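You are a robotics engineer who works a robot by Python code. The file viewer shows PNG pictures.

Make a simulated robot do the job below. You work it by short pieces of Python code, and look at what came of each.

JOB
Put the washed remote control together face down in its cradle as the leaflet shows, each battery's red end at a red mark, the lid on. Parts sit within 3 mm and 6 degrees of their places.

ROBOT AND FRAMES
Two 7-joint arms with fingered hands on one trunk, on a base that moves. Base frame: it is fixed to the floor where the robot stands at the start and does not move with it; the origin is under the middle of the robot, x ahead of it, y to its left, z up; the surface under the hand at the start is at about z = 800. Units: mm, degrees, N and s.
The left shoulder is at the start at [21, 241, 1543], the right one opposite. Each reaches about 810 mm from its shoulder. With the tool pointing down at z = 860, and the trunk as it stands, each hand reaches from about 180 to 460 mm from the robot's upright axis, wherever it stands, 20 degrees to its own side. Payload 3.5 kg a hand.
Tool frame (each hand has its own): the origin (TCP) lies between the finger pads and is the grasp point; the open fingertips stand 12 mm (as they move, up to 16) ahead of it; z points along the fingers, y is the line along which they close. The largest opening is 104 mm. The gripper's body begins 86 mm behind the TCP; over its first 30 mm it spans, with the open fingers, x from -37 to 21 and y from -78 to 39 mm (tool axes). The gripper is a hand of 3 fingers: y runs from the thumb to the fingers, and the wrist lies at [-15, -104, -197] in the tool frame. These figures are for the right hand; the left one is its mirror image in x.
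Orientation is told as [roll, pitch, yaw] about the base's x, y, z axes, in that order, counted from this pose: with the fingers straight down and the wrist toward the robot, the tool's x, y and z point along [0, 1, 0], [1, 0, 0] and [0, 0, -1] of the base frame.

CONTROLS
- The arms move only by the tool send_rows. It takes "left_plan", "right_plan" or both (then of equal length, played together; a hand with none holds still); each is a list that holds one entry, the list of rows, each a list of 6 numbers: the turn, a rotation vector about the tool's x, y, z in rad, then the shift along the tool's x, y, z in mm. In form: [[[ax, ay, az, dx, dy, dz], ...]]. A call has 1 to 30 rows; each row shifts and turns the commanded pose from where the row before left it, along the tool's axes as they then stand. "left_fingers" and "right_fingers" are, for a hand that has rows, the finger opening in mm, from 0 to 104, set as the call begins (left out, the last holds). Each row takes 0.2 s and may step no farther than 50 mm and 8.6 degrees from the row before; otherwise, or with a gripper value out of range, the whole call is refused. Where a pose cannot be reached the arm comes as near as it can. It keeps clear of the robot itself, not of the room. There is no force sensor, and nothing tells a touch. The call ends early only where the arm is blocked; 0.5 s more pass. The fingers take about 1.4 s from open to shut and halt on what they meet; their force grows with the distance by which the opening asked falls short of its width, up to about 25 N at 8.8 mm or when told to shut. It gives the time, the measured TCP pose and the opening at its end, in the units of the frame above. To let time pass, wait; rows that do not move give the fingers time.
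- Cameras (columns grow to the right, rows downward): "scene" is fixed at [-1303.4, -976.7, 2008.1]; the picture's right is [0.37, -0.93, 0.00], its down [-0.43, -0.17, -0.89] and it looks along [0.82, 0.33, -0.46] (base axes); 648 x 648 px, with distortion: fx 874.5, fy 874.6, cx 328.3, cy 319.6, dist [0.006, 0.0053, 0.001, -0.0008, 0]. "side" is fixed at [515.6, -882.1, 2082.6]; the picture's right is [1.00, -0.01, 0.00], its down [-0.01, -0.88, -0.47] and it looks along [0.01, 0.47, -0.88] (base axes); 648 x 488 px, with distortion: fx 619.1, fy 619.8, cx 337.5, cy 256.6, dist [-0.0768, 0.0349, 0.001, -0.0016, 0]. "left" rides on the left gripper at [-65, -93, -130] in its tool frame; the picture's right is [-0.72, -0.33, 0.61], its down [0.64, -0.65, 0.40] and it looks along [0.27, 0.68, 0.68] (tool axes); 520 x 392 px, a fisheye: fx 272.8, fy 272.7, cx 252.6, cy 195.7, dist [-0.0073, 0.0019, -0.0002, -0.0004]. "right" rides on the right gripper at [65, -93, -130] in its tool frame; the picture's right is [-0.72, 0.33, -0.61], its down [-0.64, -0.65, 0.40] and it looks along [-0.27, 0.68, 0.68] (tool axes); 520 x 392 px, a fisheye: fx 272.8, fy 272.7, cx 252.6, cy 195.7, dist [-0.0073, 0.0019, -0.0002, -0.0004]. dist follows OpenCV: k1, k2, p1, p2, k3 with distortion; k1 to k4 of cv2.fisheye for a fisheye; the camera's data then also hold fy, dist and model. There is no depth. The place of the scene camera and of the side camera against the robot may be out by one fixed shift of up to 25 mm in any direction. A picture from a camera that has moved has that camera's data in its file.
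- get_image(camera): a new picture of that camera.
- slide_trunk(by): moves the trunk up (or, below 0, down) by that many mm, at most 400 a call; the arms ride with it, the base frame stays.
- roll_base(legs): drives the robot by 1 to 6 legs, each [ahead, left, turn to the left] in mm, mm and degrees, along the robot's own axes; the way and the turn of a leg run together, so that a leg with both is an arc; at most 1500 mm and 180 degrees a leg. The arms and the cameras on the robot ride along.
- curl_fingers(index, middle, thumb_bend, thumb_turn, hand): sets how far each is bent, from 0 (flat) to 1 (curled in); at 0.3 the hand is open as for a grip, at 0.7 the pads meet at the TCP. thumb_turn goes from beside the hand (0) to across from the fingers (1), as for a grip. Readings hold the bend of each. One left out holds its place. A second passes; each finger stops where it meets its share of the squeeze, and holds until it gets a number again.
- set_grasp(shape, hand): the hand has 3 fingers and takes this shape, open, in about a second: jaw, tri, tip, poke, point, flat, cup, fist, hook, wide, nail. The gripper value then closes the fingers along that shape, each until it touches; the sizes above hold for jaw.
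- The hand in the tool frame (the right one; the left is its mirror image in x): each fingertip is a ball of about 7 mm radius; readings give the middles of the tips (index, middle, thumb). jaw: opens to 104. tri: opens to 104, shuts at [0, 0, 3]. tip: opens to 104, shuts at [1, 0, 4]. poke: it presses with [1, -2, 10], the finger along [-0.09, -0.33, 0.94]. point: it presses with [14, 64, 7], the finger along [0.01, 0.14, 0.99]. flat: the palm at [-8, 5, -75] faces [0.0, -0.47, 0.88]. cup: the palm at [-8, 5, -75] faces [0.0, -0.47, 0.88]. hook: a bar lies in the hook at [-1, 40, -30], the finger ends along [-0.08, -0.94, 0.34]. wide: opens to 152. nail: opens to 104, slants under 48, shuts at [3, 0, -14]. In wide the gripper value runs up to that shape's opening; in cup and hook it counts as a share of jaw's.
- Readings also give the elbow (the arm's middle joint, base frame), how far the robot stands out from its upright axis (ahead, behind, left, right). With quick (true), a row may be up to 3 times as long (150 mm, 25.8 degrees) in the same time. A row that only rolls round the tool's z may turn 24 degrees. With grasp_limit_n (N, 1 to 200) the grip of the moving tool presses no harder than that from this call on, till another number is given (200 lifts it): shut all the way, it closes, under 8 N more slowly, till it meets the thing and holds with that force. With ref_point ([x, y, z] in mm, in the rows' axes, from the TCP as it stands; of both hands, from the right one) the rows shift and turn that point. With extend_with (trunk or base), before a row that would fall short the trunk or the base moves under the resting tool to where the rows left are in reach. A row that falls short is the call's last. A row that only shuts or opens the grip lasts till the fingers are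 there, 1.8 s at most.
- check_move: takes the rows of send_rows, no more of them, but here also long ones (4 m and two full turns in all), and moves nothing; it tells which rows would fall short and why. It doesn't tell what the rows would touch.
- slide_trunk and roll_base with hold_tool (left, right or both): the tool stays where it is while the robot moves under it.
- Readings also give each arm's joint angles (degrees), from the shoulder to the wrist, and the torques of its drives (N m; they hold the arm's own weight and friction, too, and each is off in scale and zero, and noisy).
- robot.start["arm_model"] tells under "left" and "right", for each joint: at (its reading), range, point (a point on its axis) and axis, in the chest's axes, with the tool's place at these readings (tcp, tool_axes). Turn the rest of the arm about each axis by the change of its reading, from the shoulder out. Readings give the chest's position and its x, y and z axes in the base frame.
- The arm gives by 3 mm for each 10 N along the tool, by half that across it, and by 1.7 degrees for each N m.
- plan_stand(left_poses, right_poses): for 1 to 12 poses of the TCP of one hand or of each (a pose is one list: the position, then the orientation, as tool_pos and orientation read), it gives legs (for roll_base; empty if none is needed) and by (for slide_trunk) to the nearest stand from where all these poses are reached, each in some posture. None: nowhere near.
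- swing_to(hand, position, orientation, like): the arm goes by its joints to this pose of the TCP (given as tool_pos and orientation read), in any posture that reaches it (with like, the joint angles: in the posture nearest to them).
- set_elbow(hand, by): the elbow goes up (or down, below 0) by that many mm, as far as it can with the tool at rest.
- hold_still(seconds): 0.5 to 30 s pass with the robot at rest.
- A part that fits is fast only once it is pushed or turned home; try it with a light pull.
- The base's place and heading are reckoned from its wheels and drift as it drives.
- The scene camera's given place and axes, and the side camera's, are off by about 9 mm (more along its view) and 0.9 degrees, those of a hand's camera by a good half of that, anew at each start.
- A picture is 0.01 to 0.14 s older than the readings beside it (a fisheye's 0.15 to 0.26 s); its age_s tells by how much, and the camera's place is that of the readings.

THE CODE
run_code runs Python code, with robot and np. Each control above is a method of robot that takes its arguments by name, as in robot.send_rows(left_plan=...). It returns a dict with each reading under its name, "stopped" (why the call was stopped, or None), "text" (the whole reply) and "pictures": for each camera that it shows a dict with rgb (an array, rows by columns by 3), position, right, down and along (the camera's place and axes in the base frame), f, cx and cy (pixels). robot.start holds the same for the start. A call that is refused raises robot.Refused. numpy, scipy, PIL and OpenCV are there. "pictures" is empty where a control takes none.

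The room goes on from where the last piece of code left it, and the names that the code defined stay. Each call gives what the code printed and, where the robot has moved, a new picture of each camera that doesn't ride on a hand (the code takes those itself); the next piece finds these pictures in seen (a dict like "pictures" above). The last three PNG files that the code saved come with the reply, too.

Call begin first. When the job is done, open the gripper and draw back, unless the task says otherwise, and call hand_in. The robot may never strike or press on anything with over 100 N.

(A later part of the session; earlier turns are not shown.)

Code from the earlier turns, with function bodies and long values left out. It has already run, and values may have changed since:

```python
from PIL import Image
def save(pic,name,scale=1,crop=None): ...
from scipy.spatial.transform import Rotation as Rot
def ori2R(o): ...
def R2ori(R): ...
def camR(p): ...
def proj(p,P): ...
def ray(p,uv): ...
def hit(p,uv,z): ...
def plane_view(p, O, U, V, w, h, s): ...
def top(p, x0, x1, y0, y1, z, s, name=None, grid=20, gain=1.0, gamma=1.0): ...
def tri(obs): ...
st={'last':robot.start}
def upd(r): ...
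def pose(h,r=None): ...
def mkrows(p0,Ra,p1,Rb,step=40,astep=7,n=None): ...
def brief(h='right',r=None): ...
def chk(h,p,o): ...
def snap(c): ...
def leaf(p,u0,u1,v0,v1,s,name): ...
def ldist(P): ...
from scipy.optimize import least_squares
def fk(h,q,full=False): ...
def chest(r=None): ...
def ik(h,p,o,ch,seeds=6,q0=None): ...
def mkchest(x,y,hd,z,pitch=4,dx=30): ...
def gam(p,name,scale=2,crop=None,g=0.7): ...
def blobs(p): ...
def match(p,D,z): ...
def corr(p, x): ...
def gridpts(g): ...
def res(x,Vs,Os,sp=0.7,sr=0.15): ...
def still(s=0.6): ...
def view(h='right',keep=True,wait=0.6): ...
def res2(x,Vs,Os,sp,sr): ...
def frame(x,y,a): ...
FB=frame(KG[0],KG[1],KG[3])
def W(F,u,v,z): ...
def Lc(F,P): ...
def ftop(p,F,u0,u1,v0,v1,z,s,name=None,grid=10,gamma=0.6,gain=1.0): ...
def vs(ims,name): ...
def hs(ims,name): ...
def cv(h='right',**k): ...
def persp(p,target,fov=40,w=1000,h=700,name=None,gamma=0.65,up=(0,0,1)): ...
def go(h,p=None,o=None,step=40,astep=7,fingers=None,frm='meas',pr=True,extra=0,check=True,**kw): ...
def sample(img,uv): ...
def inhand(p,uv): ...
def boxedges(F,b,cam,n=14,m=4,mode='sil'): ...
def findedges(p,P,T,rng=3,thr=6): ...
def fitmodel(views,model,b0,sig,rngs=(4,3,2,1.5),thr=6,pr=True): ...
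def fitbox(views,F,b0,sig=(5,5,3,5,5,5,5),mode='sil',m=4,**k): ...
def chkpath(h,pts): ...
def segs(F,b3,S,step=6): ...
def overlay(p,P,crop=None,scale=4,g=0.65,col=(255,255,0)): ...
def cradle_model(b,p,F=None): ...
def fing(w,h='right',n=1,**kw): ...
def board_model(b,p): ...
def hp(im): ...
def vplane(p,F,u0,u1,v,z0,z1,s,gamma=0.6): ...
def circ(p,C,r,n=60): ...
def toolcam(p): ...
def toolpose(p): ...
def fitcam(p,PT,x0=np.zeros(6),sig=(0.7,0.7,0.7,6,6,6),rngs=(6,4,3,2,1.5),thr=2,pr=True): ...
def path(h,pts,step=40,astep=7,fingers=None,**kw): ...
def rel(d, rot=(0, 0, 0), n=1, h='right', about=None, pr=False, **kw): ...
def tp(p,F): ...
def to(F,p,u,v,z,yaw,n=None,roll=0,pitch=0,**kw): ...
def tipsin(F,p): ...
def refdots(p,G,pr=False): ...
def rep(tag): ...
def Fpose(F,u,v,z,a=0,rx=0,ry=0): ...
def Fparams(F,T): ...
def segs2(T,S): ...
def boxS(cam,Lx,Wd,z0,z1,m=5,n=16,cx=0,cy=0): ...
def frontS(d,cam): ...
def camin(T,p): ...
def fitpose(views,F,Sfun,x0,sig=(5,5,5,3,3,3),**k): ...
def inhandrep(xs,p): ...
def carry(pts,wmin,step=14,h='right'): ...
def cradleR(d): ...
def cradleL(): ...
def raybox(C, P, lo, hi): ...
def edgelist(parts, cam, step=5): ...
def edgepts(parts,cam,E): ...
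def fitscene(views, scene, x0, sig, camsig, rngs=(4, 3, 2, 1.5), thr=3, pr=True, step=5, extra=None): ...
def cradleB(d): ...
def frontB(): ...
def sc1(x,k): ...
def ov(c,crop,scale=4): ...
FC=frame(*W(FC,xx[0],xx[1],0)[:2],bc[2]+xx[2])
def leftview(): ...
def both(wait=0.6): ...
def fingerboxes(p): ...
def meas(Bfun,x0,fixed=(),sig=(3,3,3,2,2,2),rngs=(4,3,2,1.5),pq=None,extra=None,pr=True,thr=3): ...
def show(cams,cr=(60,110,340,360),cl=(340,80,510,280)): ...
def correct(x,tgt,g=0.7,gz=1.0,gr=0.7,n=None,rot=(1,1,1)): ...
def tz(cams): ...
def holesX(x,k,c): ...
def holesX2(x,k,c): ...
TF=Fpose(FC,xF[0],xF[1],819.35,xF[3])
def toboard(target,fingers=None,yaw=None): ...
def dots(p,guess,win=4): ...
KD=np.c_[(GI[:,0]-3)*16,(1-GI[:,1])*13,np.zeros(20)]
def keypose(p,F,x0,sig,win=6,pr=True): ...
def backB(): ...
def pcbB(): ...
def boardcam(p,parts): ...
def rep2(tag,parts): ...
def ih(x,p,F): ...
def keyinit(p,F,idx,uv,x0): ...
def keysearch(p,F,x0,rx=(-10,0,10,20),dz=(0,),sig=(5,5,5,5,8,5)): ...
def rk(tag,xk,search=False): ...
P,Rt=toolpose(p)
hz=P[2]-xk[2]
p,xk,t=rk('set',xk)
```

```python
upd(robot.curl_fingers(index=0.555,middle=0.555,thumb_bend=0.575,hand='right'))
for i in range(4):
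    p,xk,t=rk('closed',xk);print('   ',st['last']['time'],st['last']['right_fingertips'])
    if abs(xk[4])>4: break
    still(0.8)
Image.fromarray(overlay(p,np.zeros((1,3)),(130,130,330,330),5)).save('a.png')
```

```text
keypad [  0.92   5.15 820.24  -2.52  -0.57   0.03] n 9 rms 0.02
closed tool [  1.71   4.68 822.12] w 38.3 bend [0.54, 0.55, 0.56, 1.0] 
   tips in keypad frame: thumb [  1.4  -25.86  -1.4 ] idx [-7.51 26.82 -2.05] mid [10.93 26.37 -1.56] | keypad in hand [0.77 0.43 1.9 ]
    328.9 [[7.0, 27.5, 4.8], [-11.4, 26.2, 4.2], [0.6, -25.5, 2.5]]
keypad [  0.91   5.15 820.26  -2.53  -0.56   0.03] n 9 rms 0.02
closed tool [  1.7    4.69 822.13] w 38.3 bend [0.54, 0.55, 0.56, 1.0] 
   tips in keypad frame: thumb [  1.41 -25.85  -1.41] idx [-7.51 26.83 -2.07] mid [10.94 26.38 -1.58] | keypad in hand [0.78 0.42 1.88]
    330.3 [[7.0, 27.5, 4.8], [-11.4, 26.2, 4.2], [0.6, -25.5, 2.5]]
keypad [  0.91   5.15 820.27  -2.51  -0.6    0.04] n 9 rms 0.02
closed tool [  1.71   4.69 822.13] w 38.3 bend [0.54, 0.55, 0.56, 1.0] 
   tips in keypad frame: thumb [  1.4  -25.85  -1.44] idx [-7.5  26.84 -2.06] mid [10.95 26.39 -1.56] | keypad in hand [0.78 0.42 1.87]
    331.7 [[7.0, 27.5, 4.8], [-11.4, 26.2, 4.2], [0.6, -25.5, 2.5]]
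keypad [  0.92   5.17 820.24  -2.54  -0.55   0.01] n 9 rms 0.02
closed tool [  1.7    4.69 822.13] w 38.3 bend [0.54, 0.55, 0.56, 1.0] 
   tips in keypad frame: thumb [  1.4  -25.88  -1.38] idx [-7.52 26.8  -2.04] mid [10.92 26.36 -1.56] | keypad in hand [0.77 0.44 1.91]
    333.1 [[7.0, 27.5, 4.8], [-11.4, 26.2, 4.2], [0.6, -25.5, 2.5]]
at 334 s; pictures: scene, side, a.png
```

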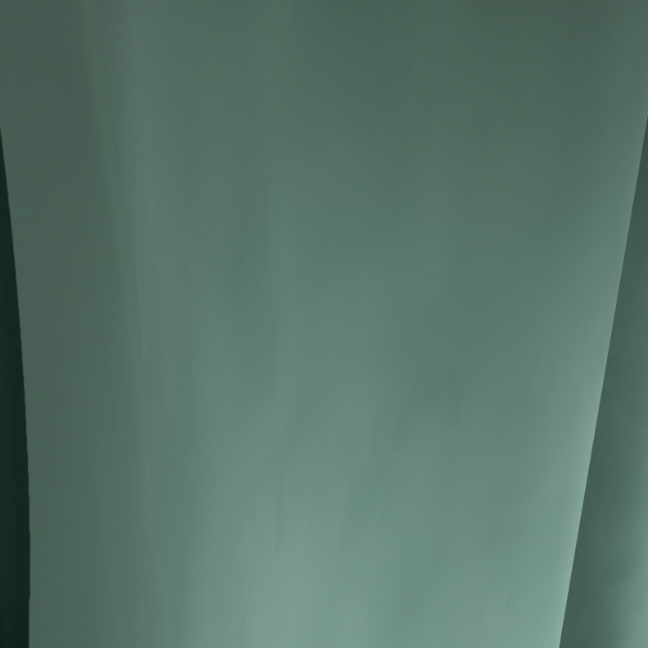

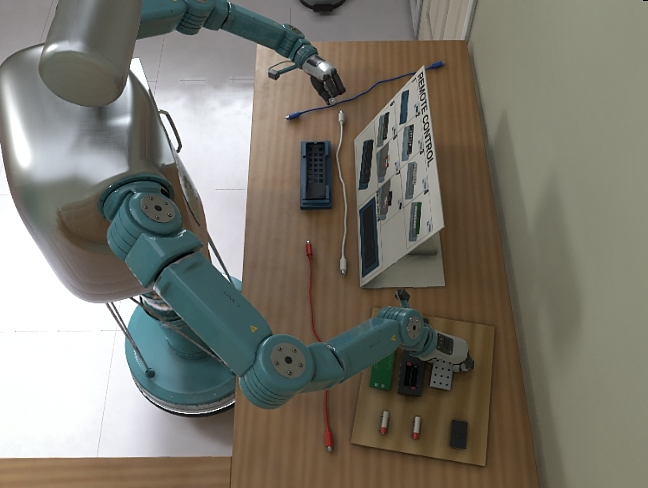

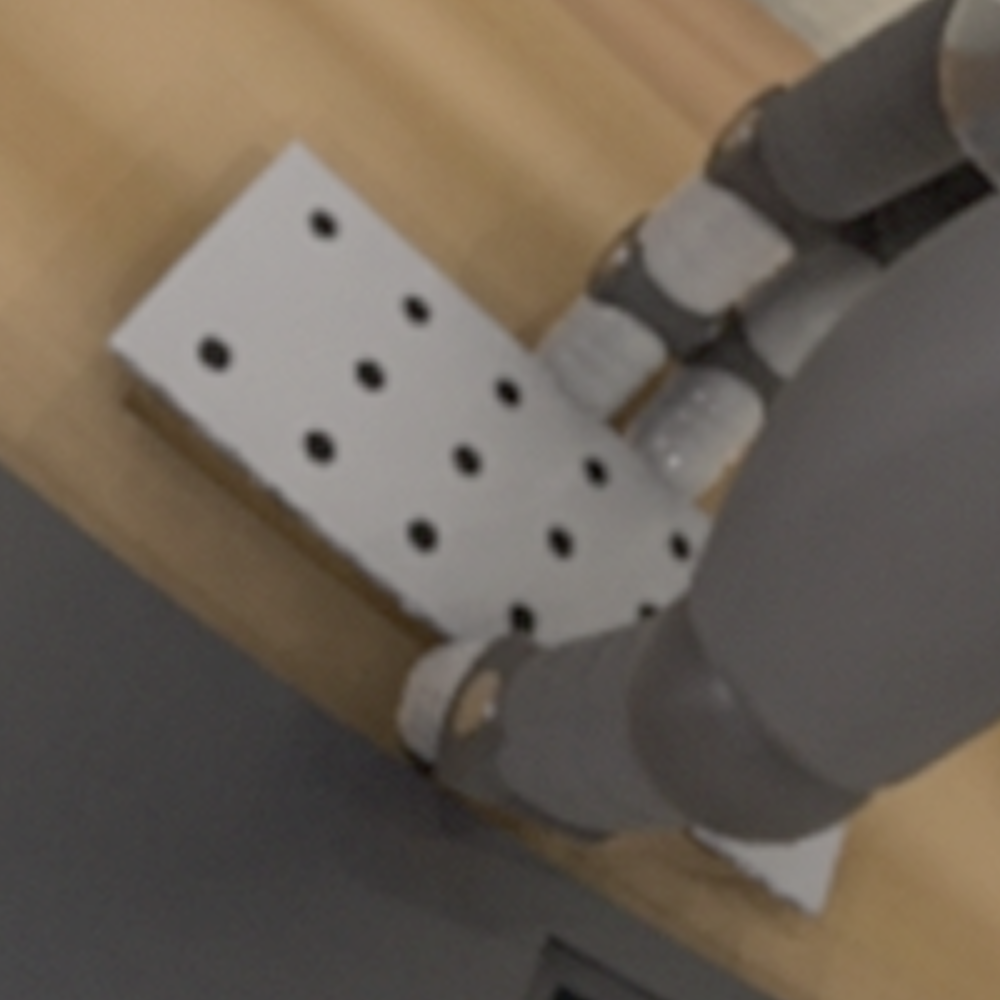

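```python
rel([0,0,3],n=3);p,xk,t=rk('lift',xk+[0,0,2.5,0,0,0])
for i in range(4):
    if abs(xk[4])>6: break
    still(3);d=(8 if i%2==0 else -8);rel(FB[1]*d,n=1);p,xk,t=rk('wait',xk+[d,0,0,0,0,0])
```

```text
keypad [  2.53   6.54 823.86  -2.53  -0.52  -0.11] n 9 rms 0.02
lift tool [  3.32   6.08 825.73] w 38.3 bend [0.54, 0.55, 0.56, 1.0] 
   tips in keypad frame: thumb [  1.41 -25.86  -1.42] idx [-7.5  26.83 -2.05] mid [10.94 26.38 -1.58] | keypad in hand [0.78 0.42 1.88]
keypad [  9.42   3.44 824.43  -2.52  -0.67  -0.05] n 9 rms 0.02
wait tool [ 10.21   2.98 826.31] w 38.3 bend [0.54, 0.55, 0.56, 1.0] 
   tips in keypad frame: thumb [  1.4  -25.86  -1.41] idx [-7.51 26.82 -2.05] mid [10.93 26.38 -1.57] | keypad in hand [0.78 0.43 1.89]
keypad [  2.33   4.4  823.59  -2.6   -0.52  -0.06] n 9 rms 0.02
wait tool [  3.11   3.92 825.48] w 38.3 bend [0.54, 0.55, 0.56, 1.0] 
   tips in keypad frame: thumb [  1.4  -25.87  -1.39] idx [-7.51 26.81 -2.03] mid [10.93 26.37 -1.55] | keypad in hand [0.78 0.44 1.91]
keypad [ 10.88   6.21 823.    -2.55  -0.52  -0.1 ] n 9 rms 0.02
wait tool [ 11.67   5.75 824.87] w 38.3 bend [0.54, 0.55, 0.56, 1.0] 
   tips in keypad frame: thumb [  1.41 -25.86  -1.41] idx [-7.51 26.82 -2.06] mid [10.93 26.38 -1.59] | keypad in hand [0.78 0.43 1.88]
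keypad [  1.99   4.92 821.72  -2.48  -0.51  -0.05] n 9 rms 0.02
wait tool [  2.78   4.45 823.61] w 38.3 bend [0.54, 0.55, 0.56, 1.0] 
   tips in keypad frame: thumb [  1.4  -25.87  -1.4 ] idx [-7.5  26.82 -2.04] mid [10.94 26.37 -1.56] | keypad in hand [0.78 0.43 1.9 ]
at 352 s; pictures: scene, side
```

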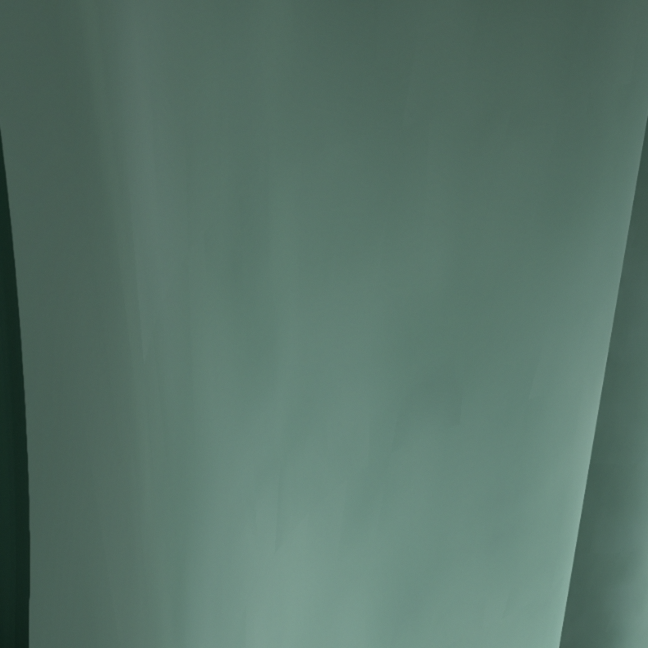

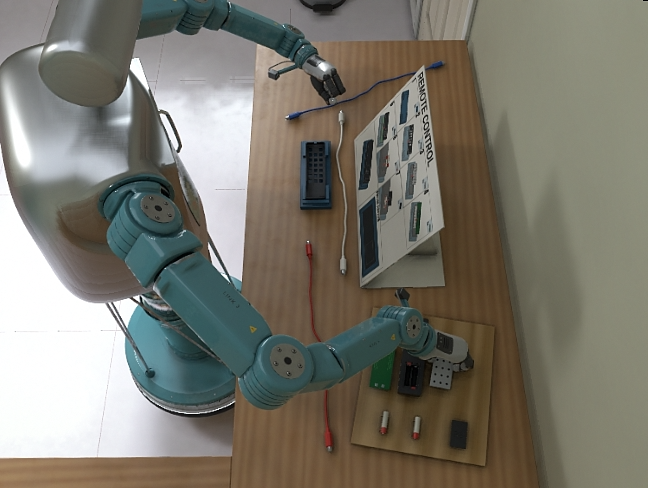

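```python
def inhandT(x,p,F):
    T=Fpose(F,*x);P,Rt=toolpose(p);return Rt.T@(T[0]-P),Rt.T@T[1]
def predict(IH,p,F):
    P,Rt=toolpose(p);return Fparams(F,(P+Rt@IH[0],Rt@IH[1]))
def toolfor(IH,F,x):
    T=Fpose(F,*x);Rt=T[1]@IH[1].T;return T[0]-Rt@IH[0],Rt
IH=inhandT(xk,p,FB)
rel([0,0,30],n=8)
o0=R2ori(toolfor(IH,FC,[-18.5,0.2,850,0,0,0])[1]);print(o0)
carry([([640,-435,856],[0,-1,-4]),([520,-425,852],o0),([500,-250,848],o0),([480,-130,852],o0),toolfor(IH,FC,[-18.5,0.2,850,0,0,0])],36,step=16)
def keyB(): return [((-58,-21.05,-1.3),(58,21.05,0),0.05,1)]
FIXF=[(TF,frontB())]
pq=both();xk=keypose(pq[0],FC,predict(IH,pq[0],FC),[2,2,2,2,2,2]);print(inhandT(xk,pq[0],FC)[0])
xk2,cams=meas(keyB(),xk,fixed=FIXF,pq=pq,rngs=(3,2,1.5))
show(cams)
persp(cams[1],W(FC,-18,0,840),35,1100,600,'c.png')
```

```text
[ 0.24 -1.76  2.78]
right t 355.8 pos [640.8, -433.8, 855.0] ori [0.0, -1.0, -4.2] w 38.3 stopped None
right t 357.7 pos [518.3, -425.4, 853.4] ori [0.1, -1.7, 2.4] w 38.3 stopped None
right t 360.5 pos [499.6, -248.6, 845.4] ori [0.3, -2.0, 2.9] w 38.3 stopped None
right t 362.5 pos [481.4, -131.3, 853.8] ori [0.2, -1.9, 2.9] w 38.2 stopped None
right t 365.7 pos [460.6, 65.1, 852.5] ori [0.4, -1.4, 2.8] w 38.2 stopped None
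keypad [-18.61  -1.67 850.33   0.02  -0.21   0.04] n 10 rms 0.02
[0.8  0.48 1.95]
fit [-18.12  -1.83 850.72  -0.33   0.02  -0.57] sd [0.11 0.19 0.18 0.18 0.23 0.16] n 298 med 0.13
at 366 s; pictures: scene, side, a.png, b.png, c.png
```

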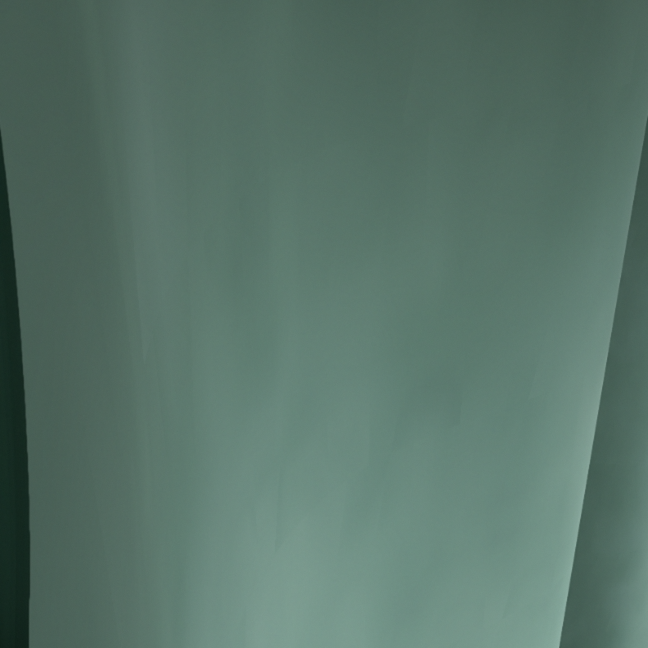

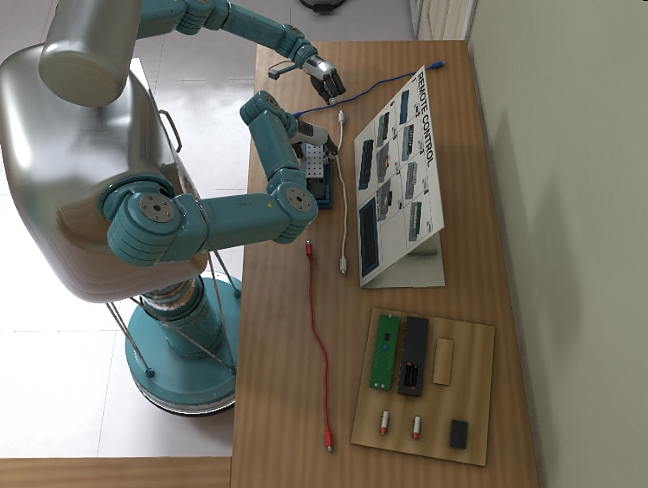

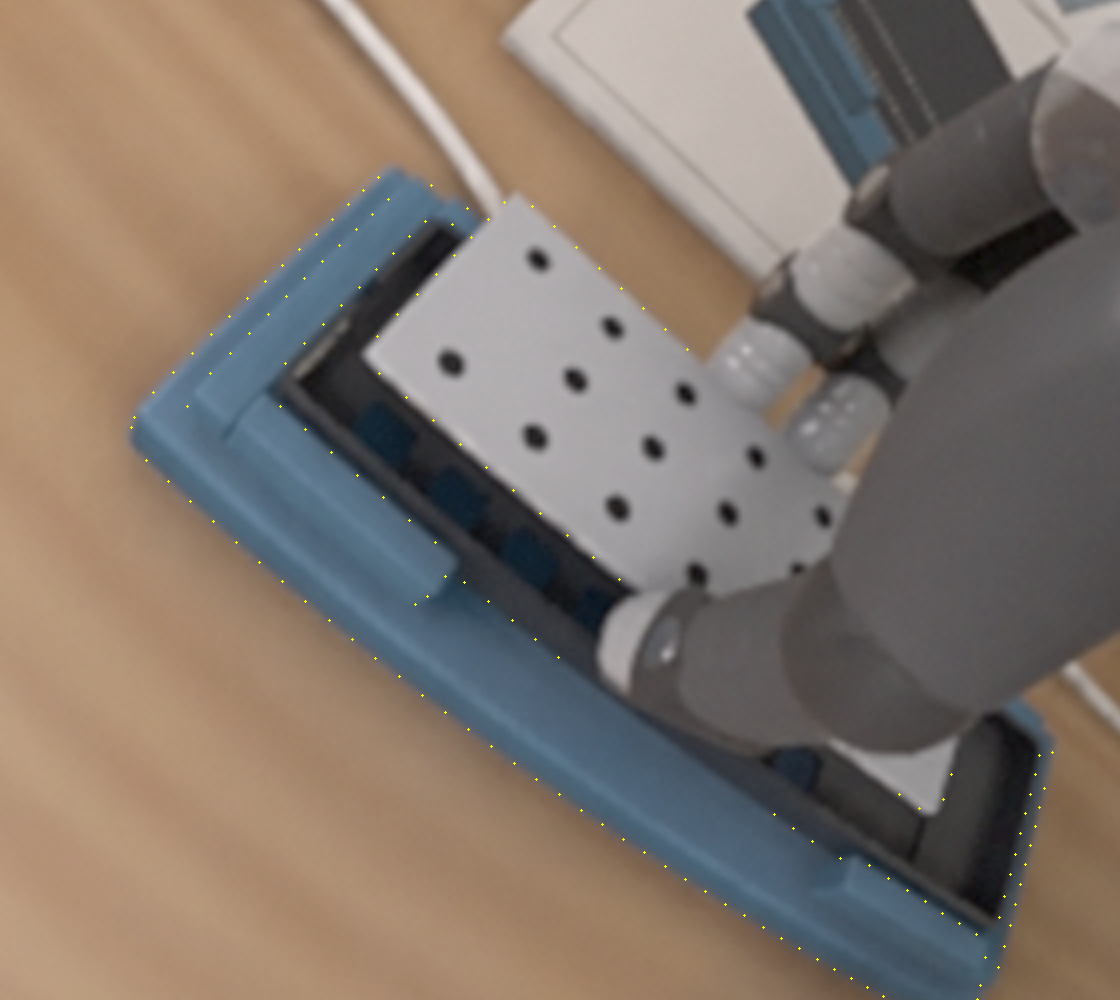

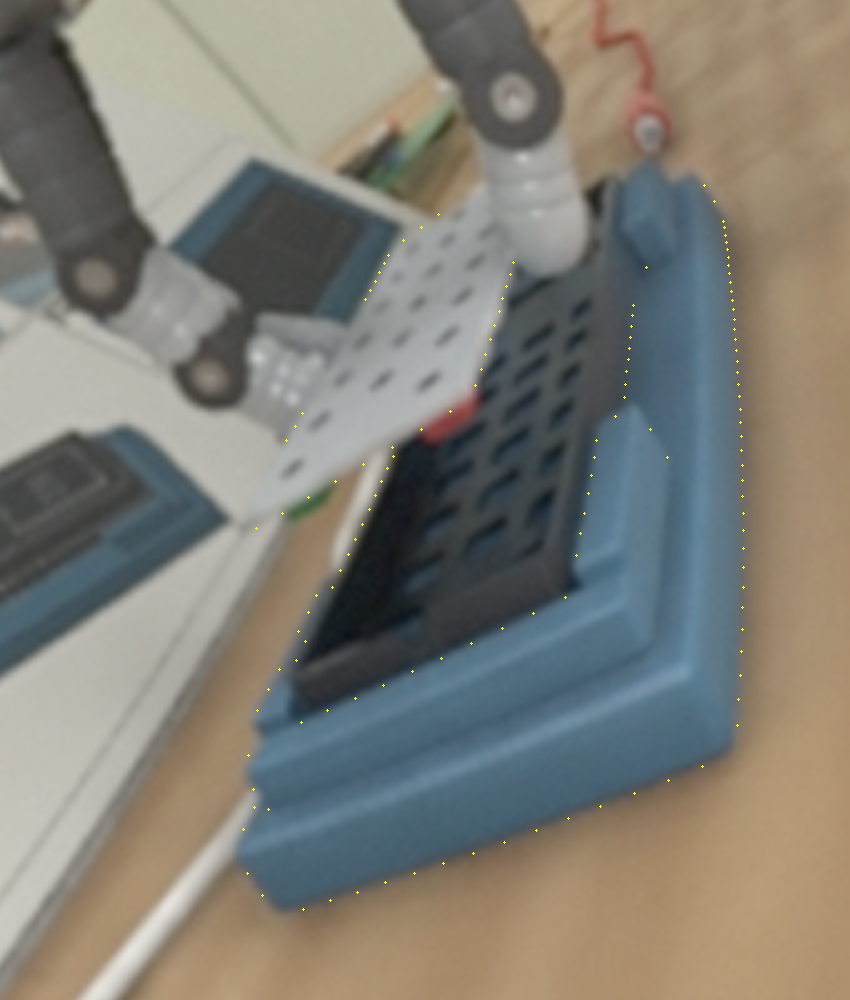

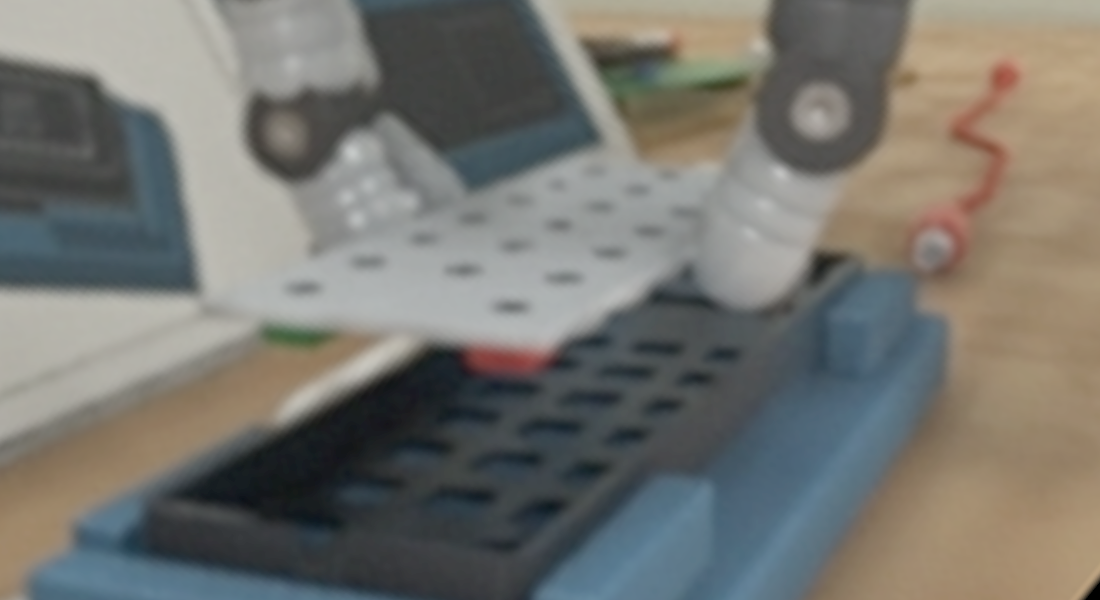

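```python
def measH(Bfun,IH,fixed,pr=True):
    p,q=both();x0=predict(IH,p,FC)
    x,cams=meas(Bfun,x0,fixed=fixed,pq=(p,q),rngs=(3,2,1.5),pr=False)
    xr=predict(IH,cams[0],FC)
    if pr:print('rigid',xr,'| edges',x,'w',st['last']['right_width'])
    return xr,cams
def moveto(x,tgt,g=1.0,gz=1.0,gr=1.0,n=None):
    T=Fpose(FC,*x);T2=Fpose(FC,*tgt);d=(T2[0]-T[0])*np.array([g,g,gz]);rv=np.degrees(Rot.from_matrix(T2[1]@T[1].T).as_rotvec())*gr
    return rel(d,rv,n=n or max(1,int(np.ceil(np.linalg.norm(d)/4)),int(np.ceil(np.linalg.norm(rv)/2.5))),about=T[0])
IH=inhandT(xk,pq[0],FC)
tgt=np.array([-21.7,0.2,851,0,0,-16.5])
Pt,Rt=toolfor(IH,FC,tgt-[0,0,11,0,0,0]);chk('right',Pt,Rt)
moveto(predict(IH,cams[0],FC),tgt);xk,cams=measH(keyB(),IH,FIXF)
tgt[2]=848;moveto(xk,tgt,0.7,1,0.6);xk,cams=measH(keyB(),IH,FIXF)
show(cams,(60,110,340,392))
```

```text
every row is in reach
right fingertips at the last pose, as now bent (base frame): [[488.0, 77.0, 835.0], [487.0, 59.0, 840.0], [435.0, 68.0, 837.0]]
rigid [-21.88  -1.51 850.46  -0.07   0.05 -16.66] | edges [-22.37  -2.59 851.41   0.12  -0.54 -16.44] w 38.2
rigid [-22.31   0.19 847.73   0.01  -0.07 -16.57] | edges [-22.81  -1.04 848.85   0.24  -0.73 -16.23] w 38.2
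at 370 s; pictures: scene, side, a.png, b.png
```

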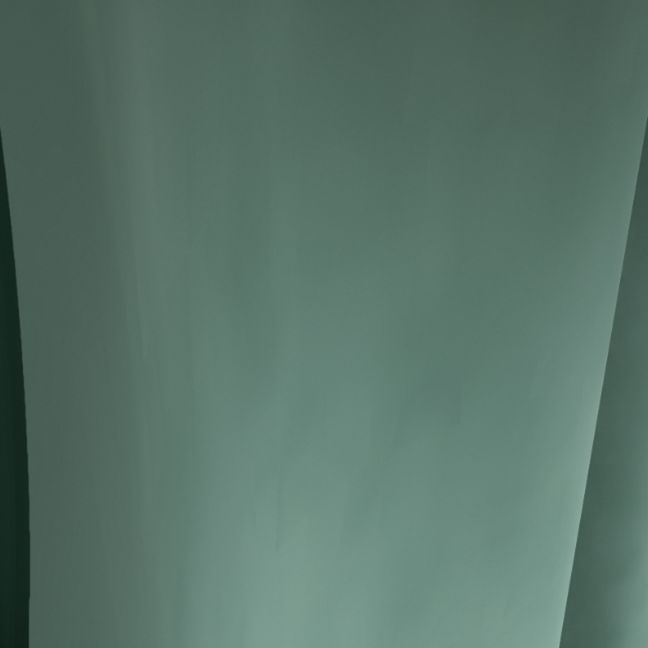

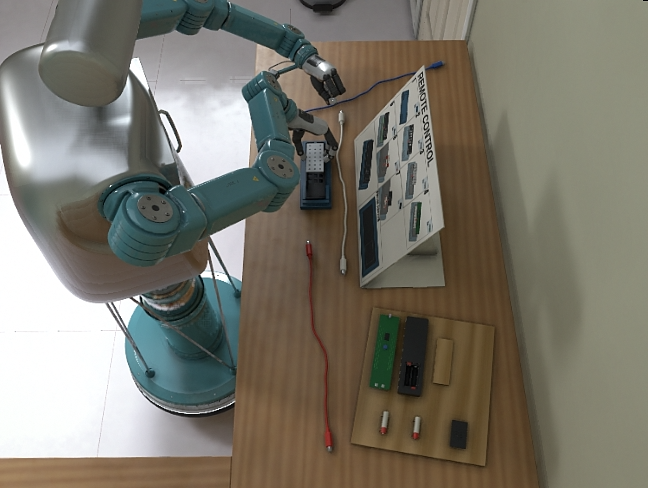

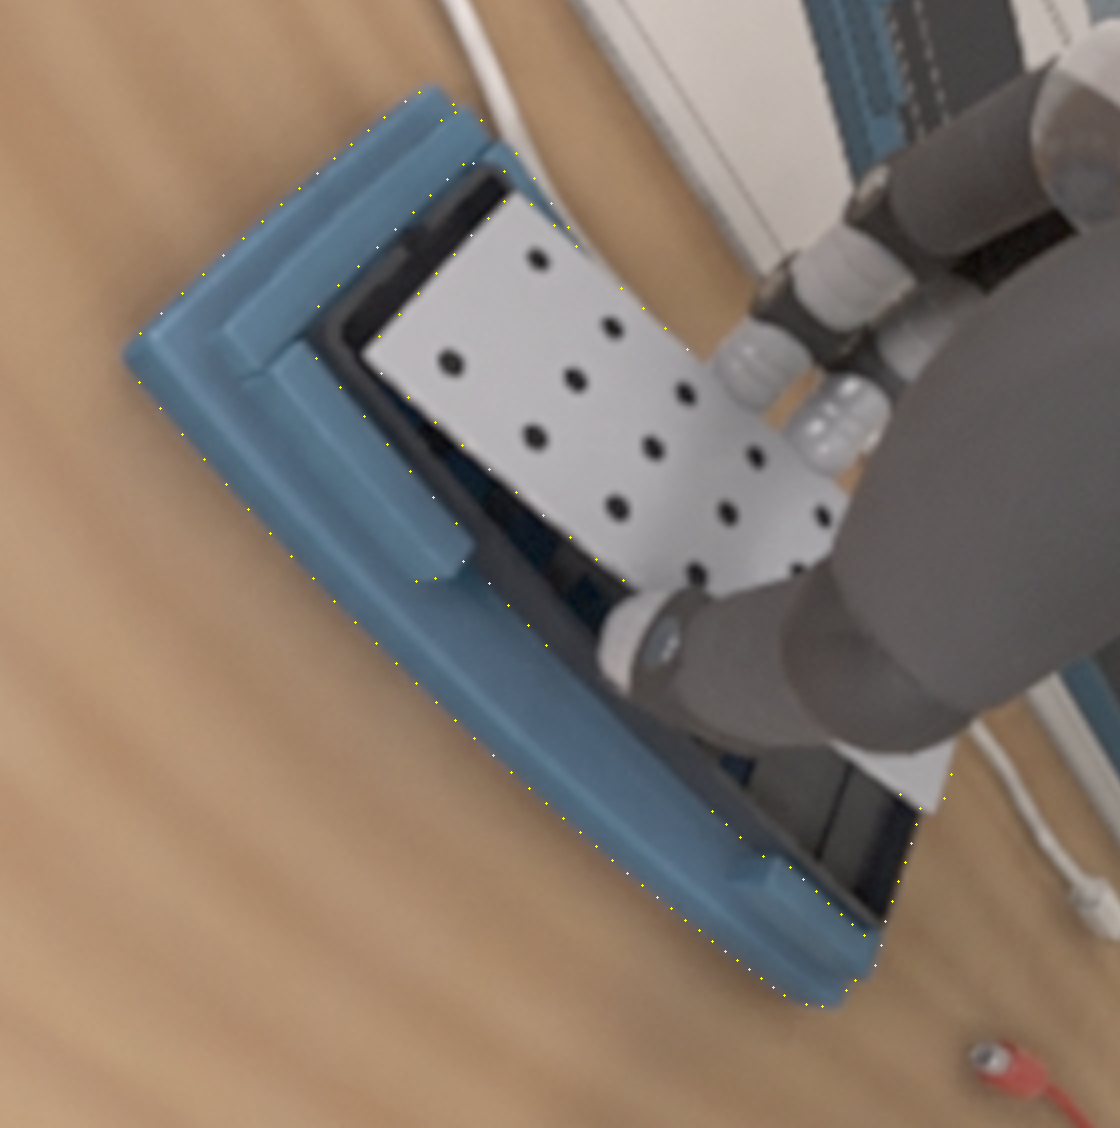

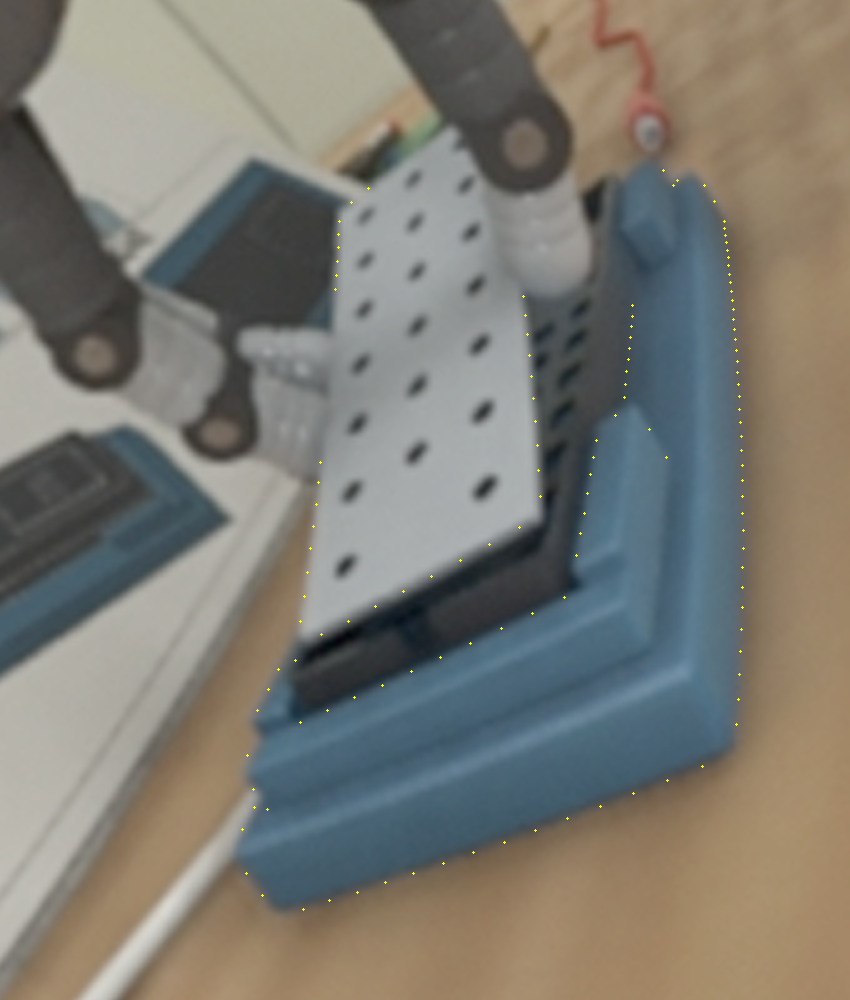

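```python
def key2(cams,x0,pr=True):
    x=np.array(x0,float)
    def Gp(x): T=Fpose(FC,*x);return T[0]+KD@T[1].T
    for it in range(2):
        U=[]
        for c,win in zip(cams,(6,4)):
            pr_=proj(c,Gp(x));uv=dots(c,pr_,win);uv[inhand(c,np.nan_to_num(uv))|(np.linalg.norm(np.nan_to_num(uv-pr_),axis=1)>3)]=np.nan;U.append(uv)
        def f(y):
            o=[(y[:6]-x0)/5,y[6:9]/0.05,y[9:12]/0.4,y[12:15]/0.03,y[15:18]/0.2]
            for k,(c,uv) in enumerate(zip(cams,U)): o.append(np.nan_to_num((proj(corr(c,y[6+6*k:12+6*k]),Gp(y[:6]))-uv)/0.15).ravel())
            return np.concatenate(o)
        s=least_squares(f,np.r_[x,np.zeros(12)]);x=s.x[:6]
    if pr:print('dots2',x,[int((~np.isnan(u[:,0])).sum()) for u in U],'cam shifts',s.x[9:12],s.x[15:18])
    return x
x2=key2(cams,xk)
print(keypose(cams[1],FC,xk,[3,3,3,.3,.3,.3],win=4))
vs([ftop(cams[0],FC,-100,-30,-35,35,829.5,8),ftop(cams[1],FC,-100,-30,-35,35,829.5,8)],'a.png')
```

```text
dots2 [-21.71  -0.1  848.19  -0.01   0.01 -16.41] [10, 16] cam shifts [ 0.56  0.44 -0.23] [-0.03  0.18 -0.02]
keypad [-20.97   0.04 848.23  -0.09  -0.02 -16.51] n 16 rms 0.09
[-20.97   0.04 848.23  -0.09  -0.02 -16.51]
at 370 s; pictures: a.png
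```

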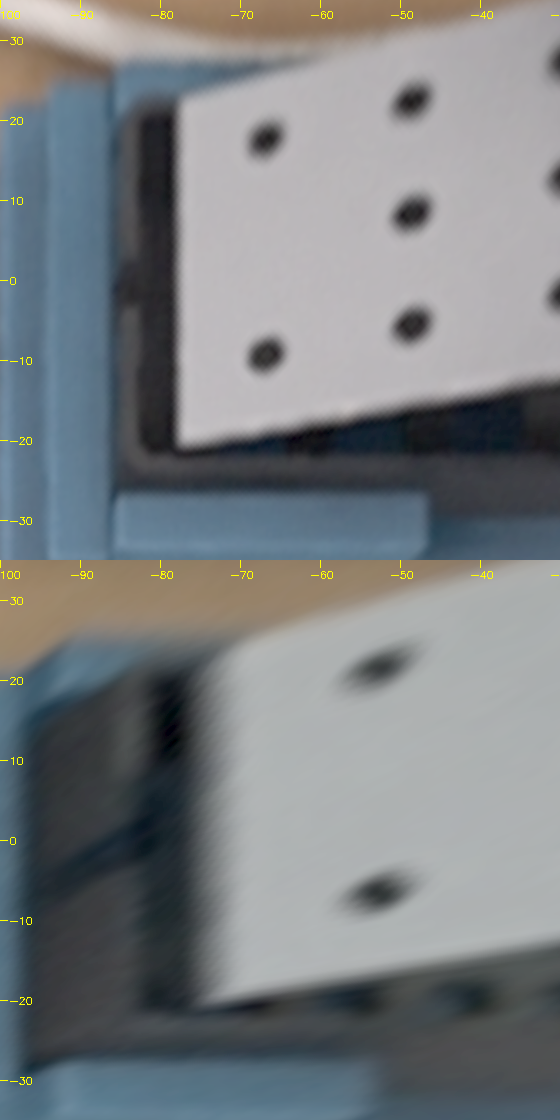

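```python
def measK():
    xr,cams=measH(keyB(),IH,FIXF,pr=False);x=key2(cams,xr)
    xo=keypose(cams[0],FC,xr,[3,3,3,3,3,3],pr=False);ih_=inhandT(xo,cams[0],FC)
    print('    in hand',ih_[0]-IH[0],np.degrees(Rot.from_matrix(ih_[1]@IH[1].T).as_rotvec()),'w',st['last']['right_width'],st['last']['right_joint torques'][:4])
    return x,cams,np.degrees(np.linalg.norm(Rot.from_matrix(ih_[1]@IH[1].T).as_rotvec()))
xk=x2
for zt_ in (846,844,842.3,841):
    tgt[2]=zt_;moveto(xk,tgt,0.6,1,0.0);xk,cams,dev=measK()
    if dev>0.7: break
show(cams,(60,110,340,392))
```

```text
dots2 [-21.68   0.02 846.68  -0.05   0.12 -16.41] [10, 16] cam shifts [ 0.57  0.42 -0.36] [-0.02  0.2  -0.  ]
    in hand [-0.01  0.12  0.17] [-0.1   0.09 -0.03] w 38.2 [8.96, -6.95, 2.42, 1.58]
dots2 [-21.75  -0.04 843.72   0.02   0.11 -16.39] [8, 15] cam shifts [ 0.52  0.45 -0.21] [-0.04  0.18 -0.02]
    in hand [-0.02  0.14  0.19] [-0.09  0.05 -0.02] w 38.2 [8.86, -6.65, 2.39, 1.31]
dots2 [-22.24   0.77 841.67  -0.07   0.11 -16.4 ] [8, 16] cam shifts [ 0.5   0.38 -0.29] [-0.02  0.17 -0.01]
    in hand [0.01 0.08 0.11] [-0.05  0.04 -0.01] w 38.2 [8.72, -7.01, 2.24, 1.63]
dots2 [-22.26   0.86 841.7   -0.08   0.09 -16.38] [8, 16] cam shifts [ 0.49  0.34 -0.31] [-0.01  0.17 -0.  ]
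    in hand [0.   0.1  0.15] [-0.16  0.1  -0.01] w 38.2 [8.65, -7.41, 2.39, 1.51]
at 374 s; pictures: scene, side, a.png, b.png
```

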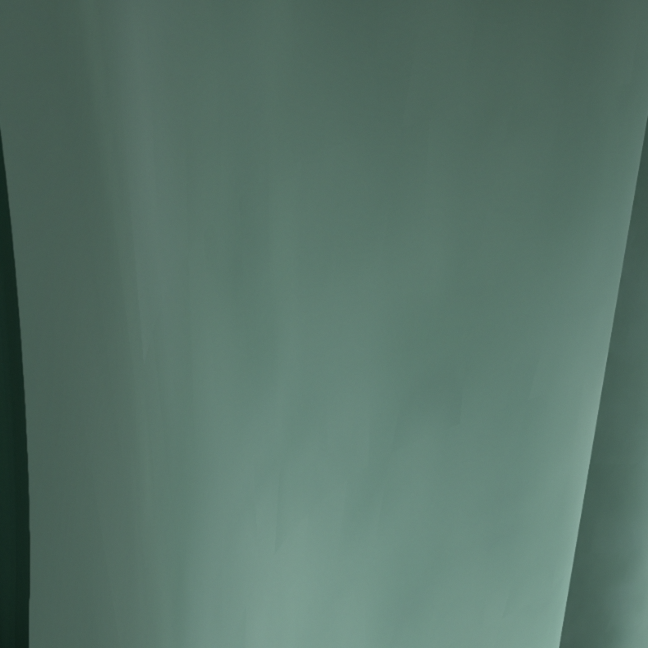

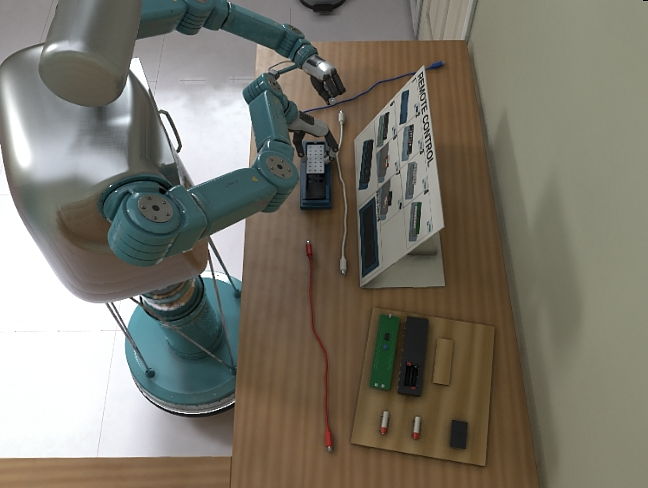

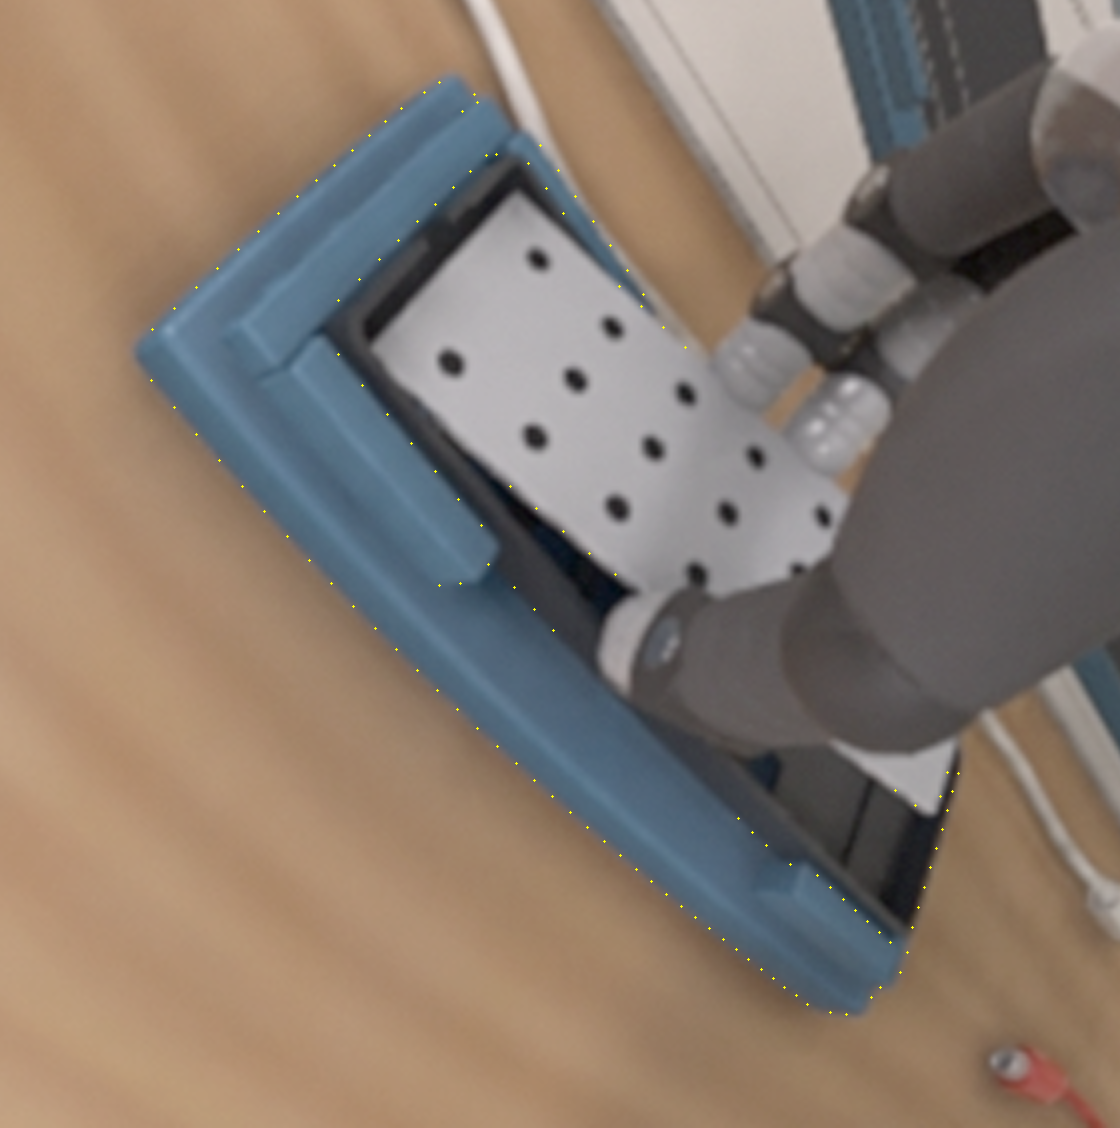

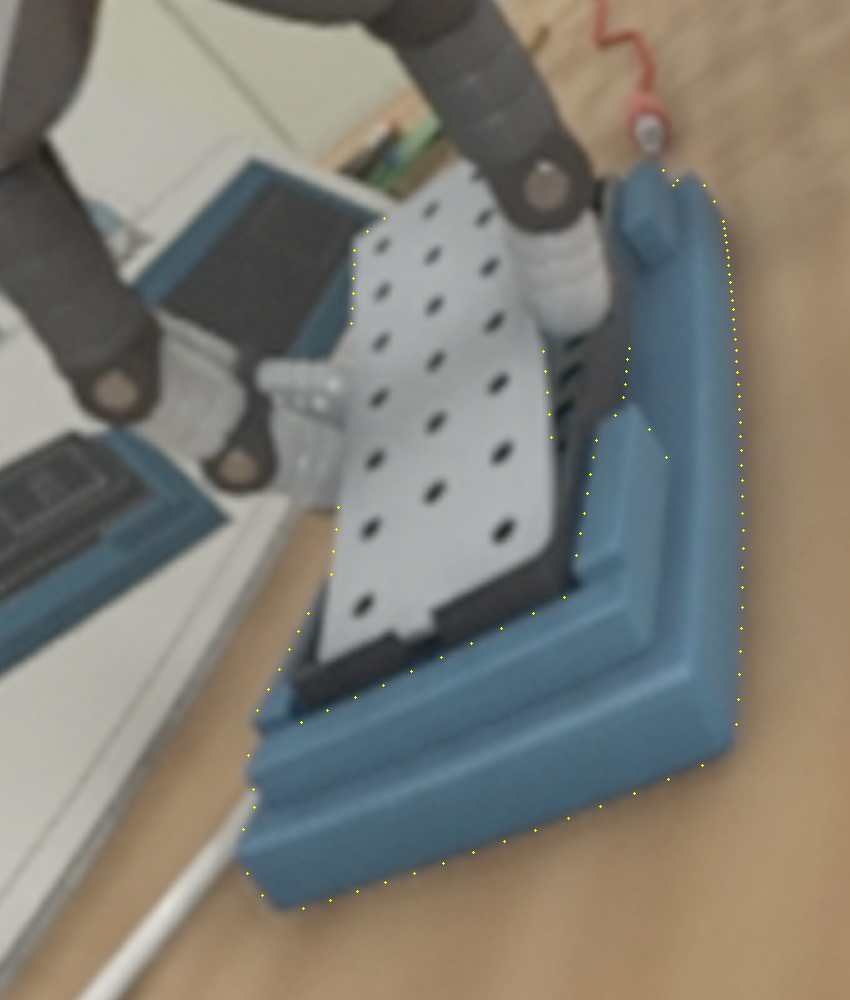

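```python
rel(FC[2]*-0.3+FC[1]*0.2+[0,0,-0.8]);xk,cams,dev=measK()
if dev<0.7 and xk[2]>840.2:
    tgt[2]=839.8;moveto(xk,tgt,0.5,1,0.0);xk,cams,dev=measK()
print(tipsin(FC,cams[0]))
persp(cams[1],W(FC,-18,0,832),35,1100,600,'c.png')
```

```text
dots2 [-21.9   -0.15 840.7   -0.04   0.09 -16.39] [8, 16] cam shifts [ 0.5   0.38 -0.26] [-0.02  0.17 -0.01]
    in hand [0.03 0.04 0.05] [-0.15  0.08 -0.04] w 38.2 [8.73, -6.92, 2.37, 1.39]
dots2 [-21.19   0.18 839.7   -0.05   0.14 -16.32] [7, 14] cam shifts [ 0.42  0.25 -0.35] [0.01 0.15 0.02]
    in hand [ 0.09 -0.04 -0.05] [ 0.02  0.17 -0.13] w 38.2 [8.49, -7.37, 2.23, 1.49]
[[-27.85  27.52 834.97]
 [-10.32  27.04 840.7 ]
 [-19.59 -25.18 838.05]]
at 376 s; pictures: scene, side, c.png
```

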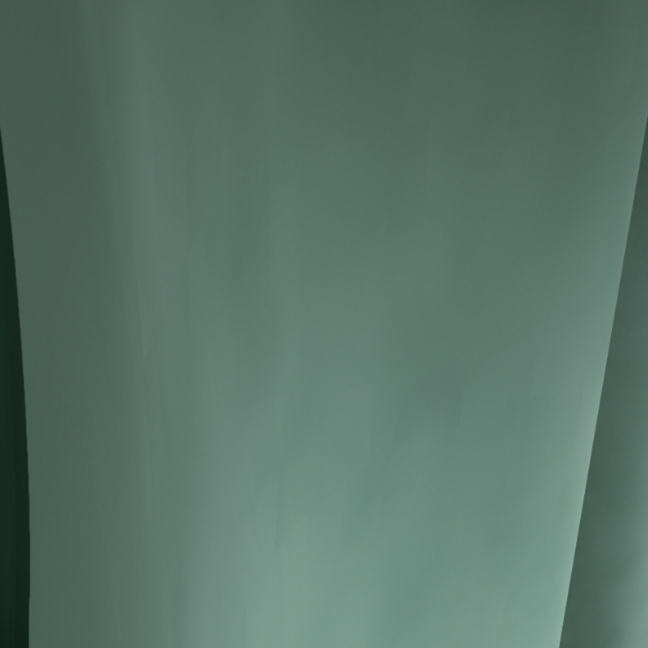

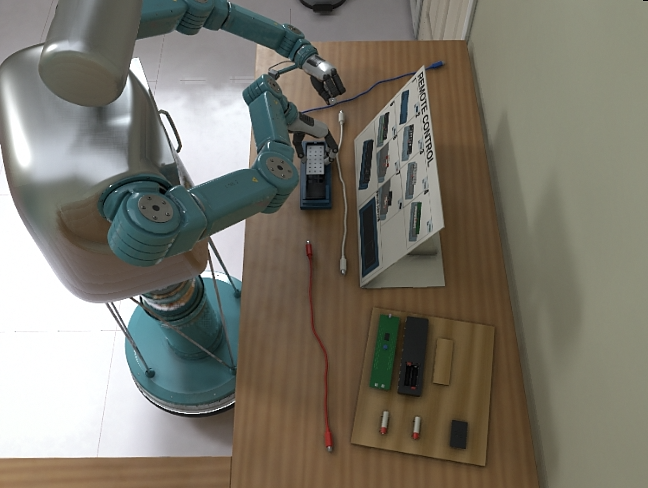

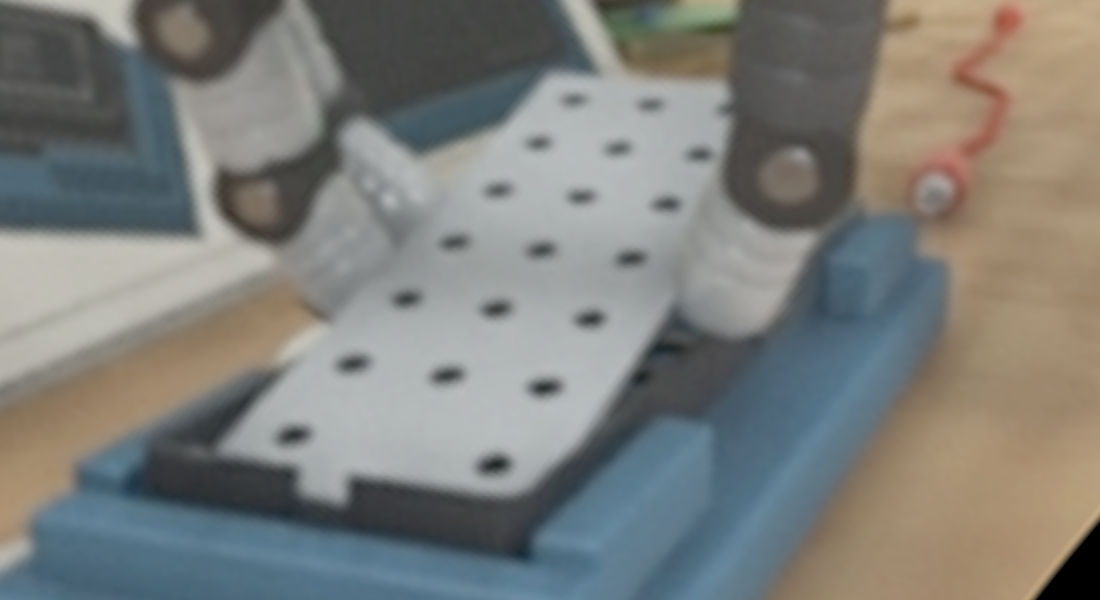

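```python
upd(robot.curl_fingers(index=0.49,middle=0.49,thumb_bend=0.50,hand='right'))
p,q=both()
xk=keysearch(p,FC,[-18.5,0,824,0,0,0],rx=(-8,0,8),dz=(0,4))
persp(q,W(FC,-18,0,828),35,1100,600,'b.png');gam(p,'a.png')
```

```text
keypad [-18.12  -0.21 821.67   0.26   0.28   0.12] n 8 rms 0.03
at 378 s; pictures: scene, side, b.png, a.png
```

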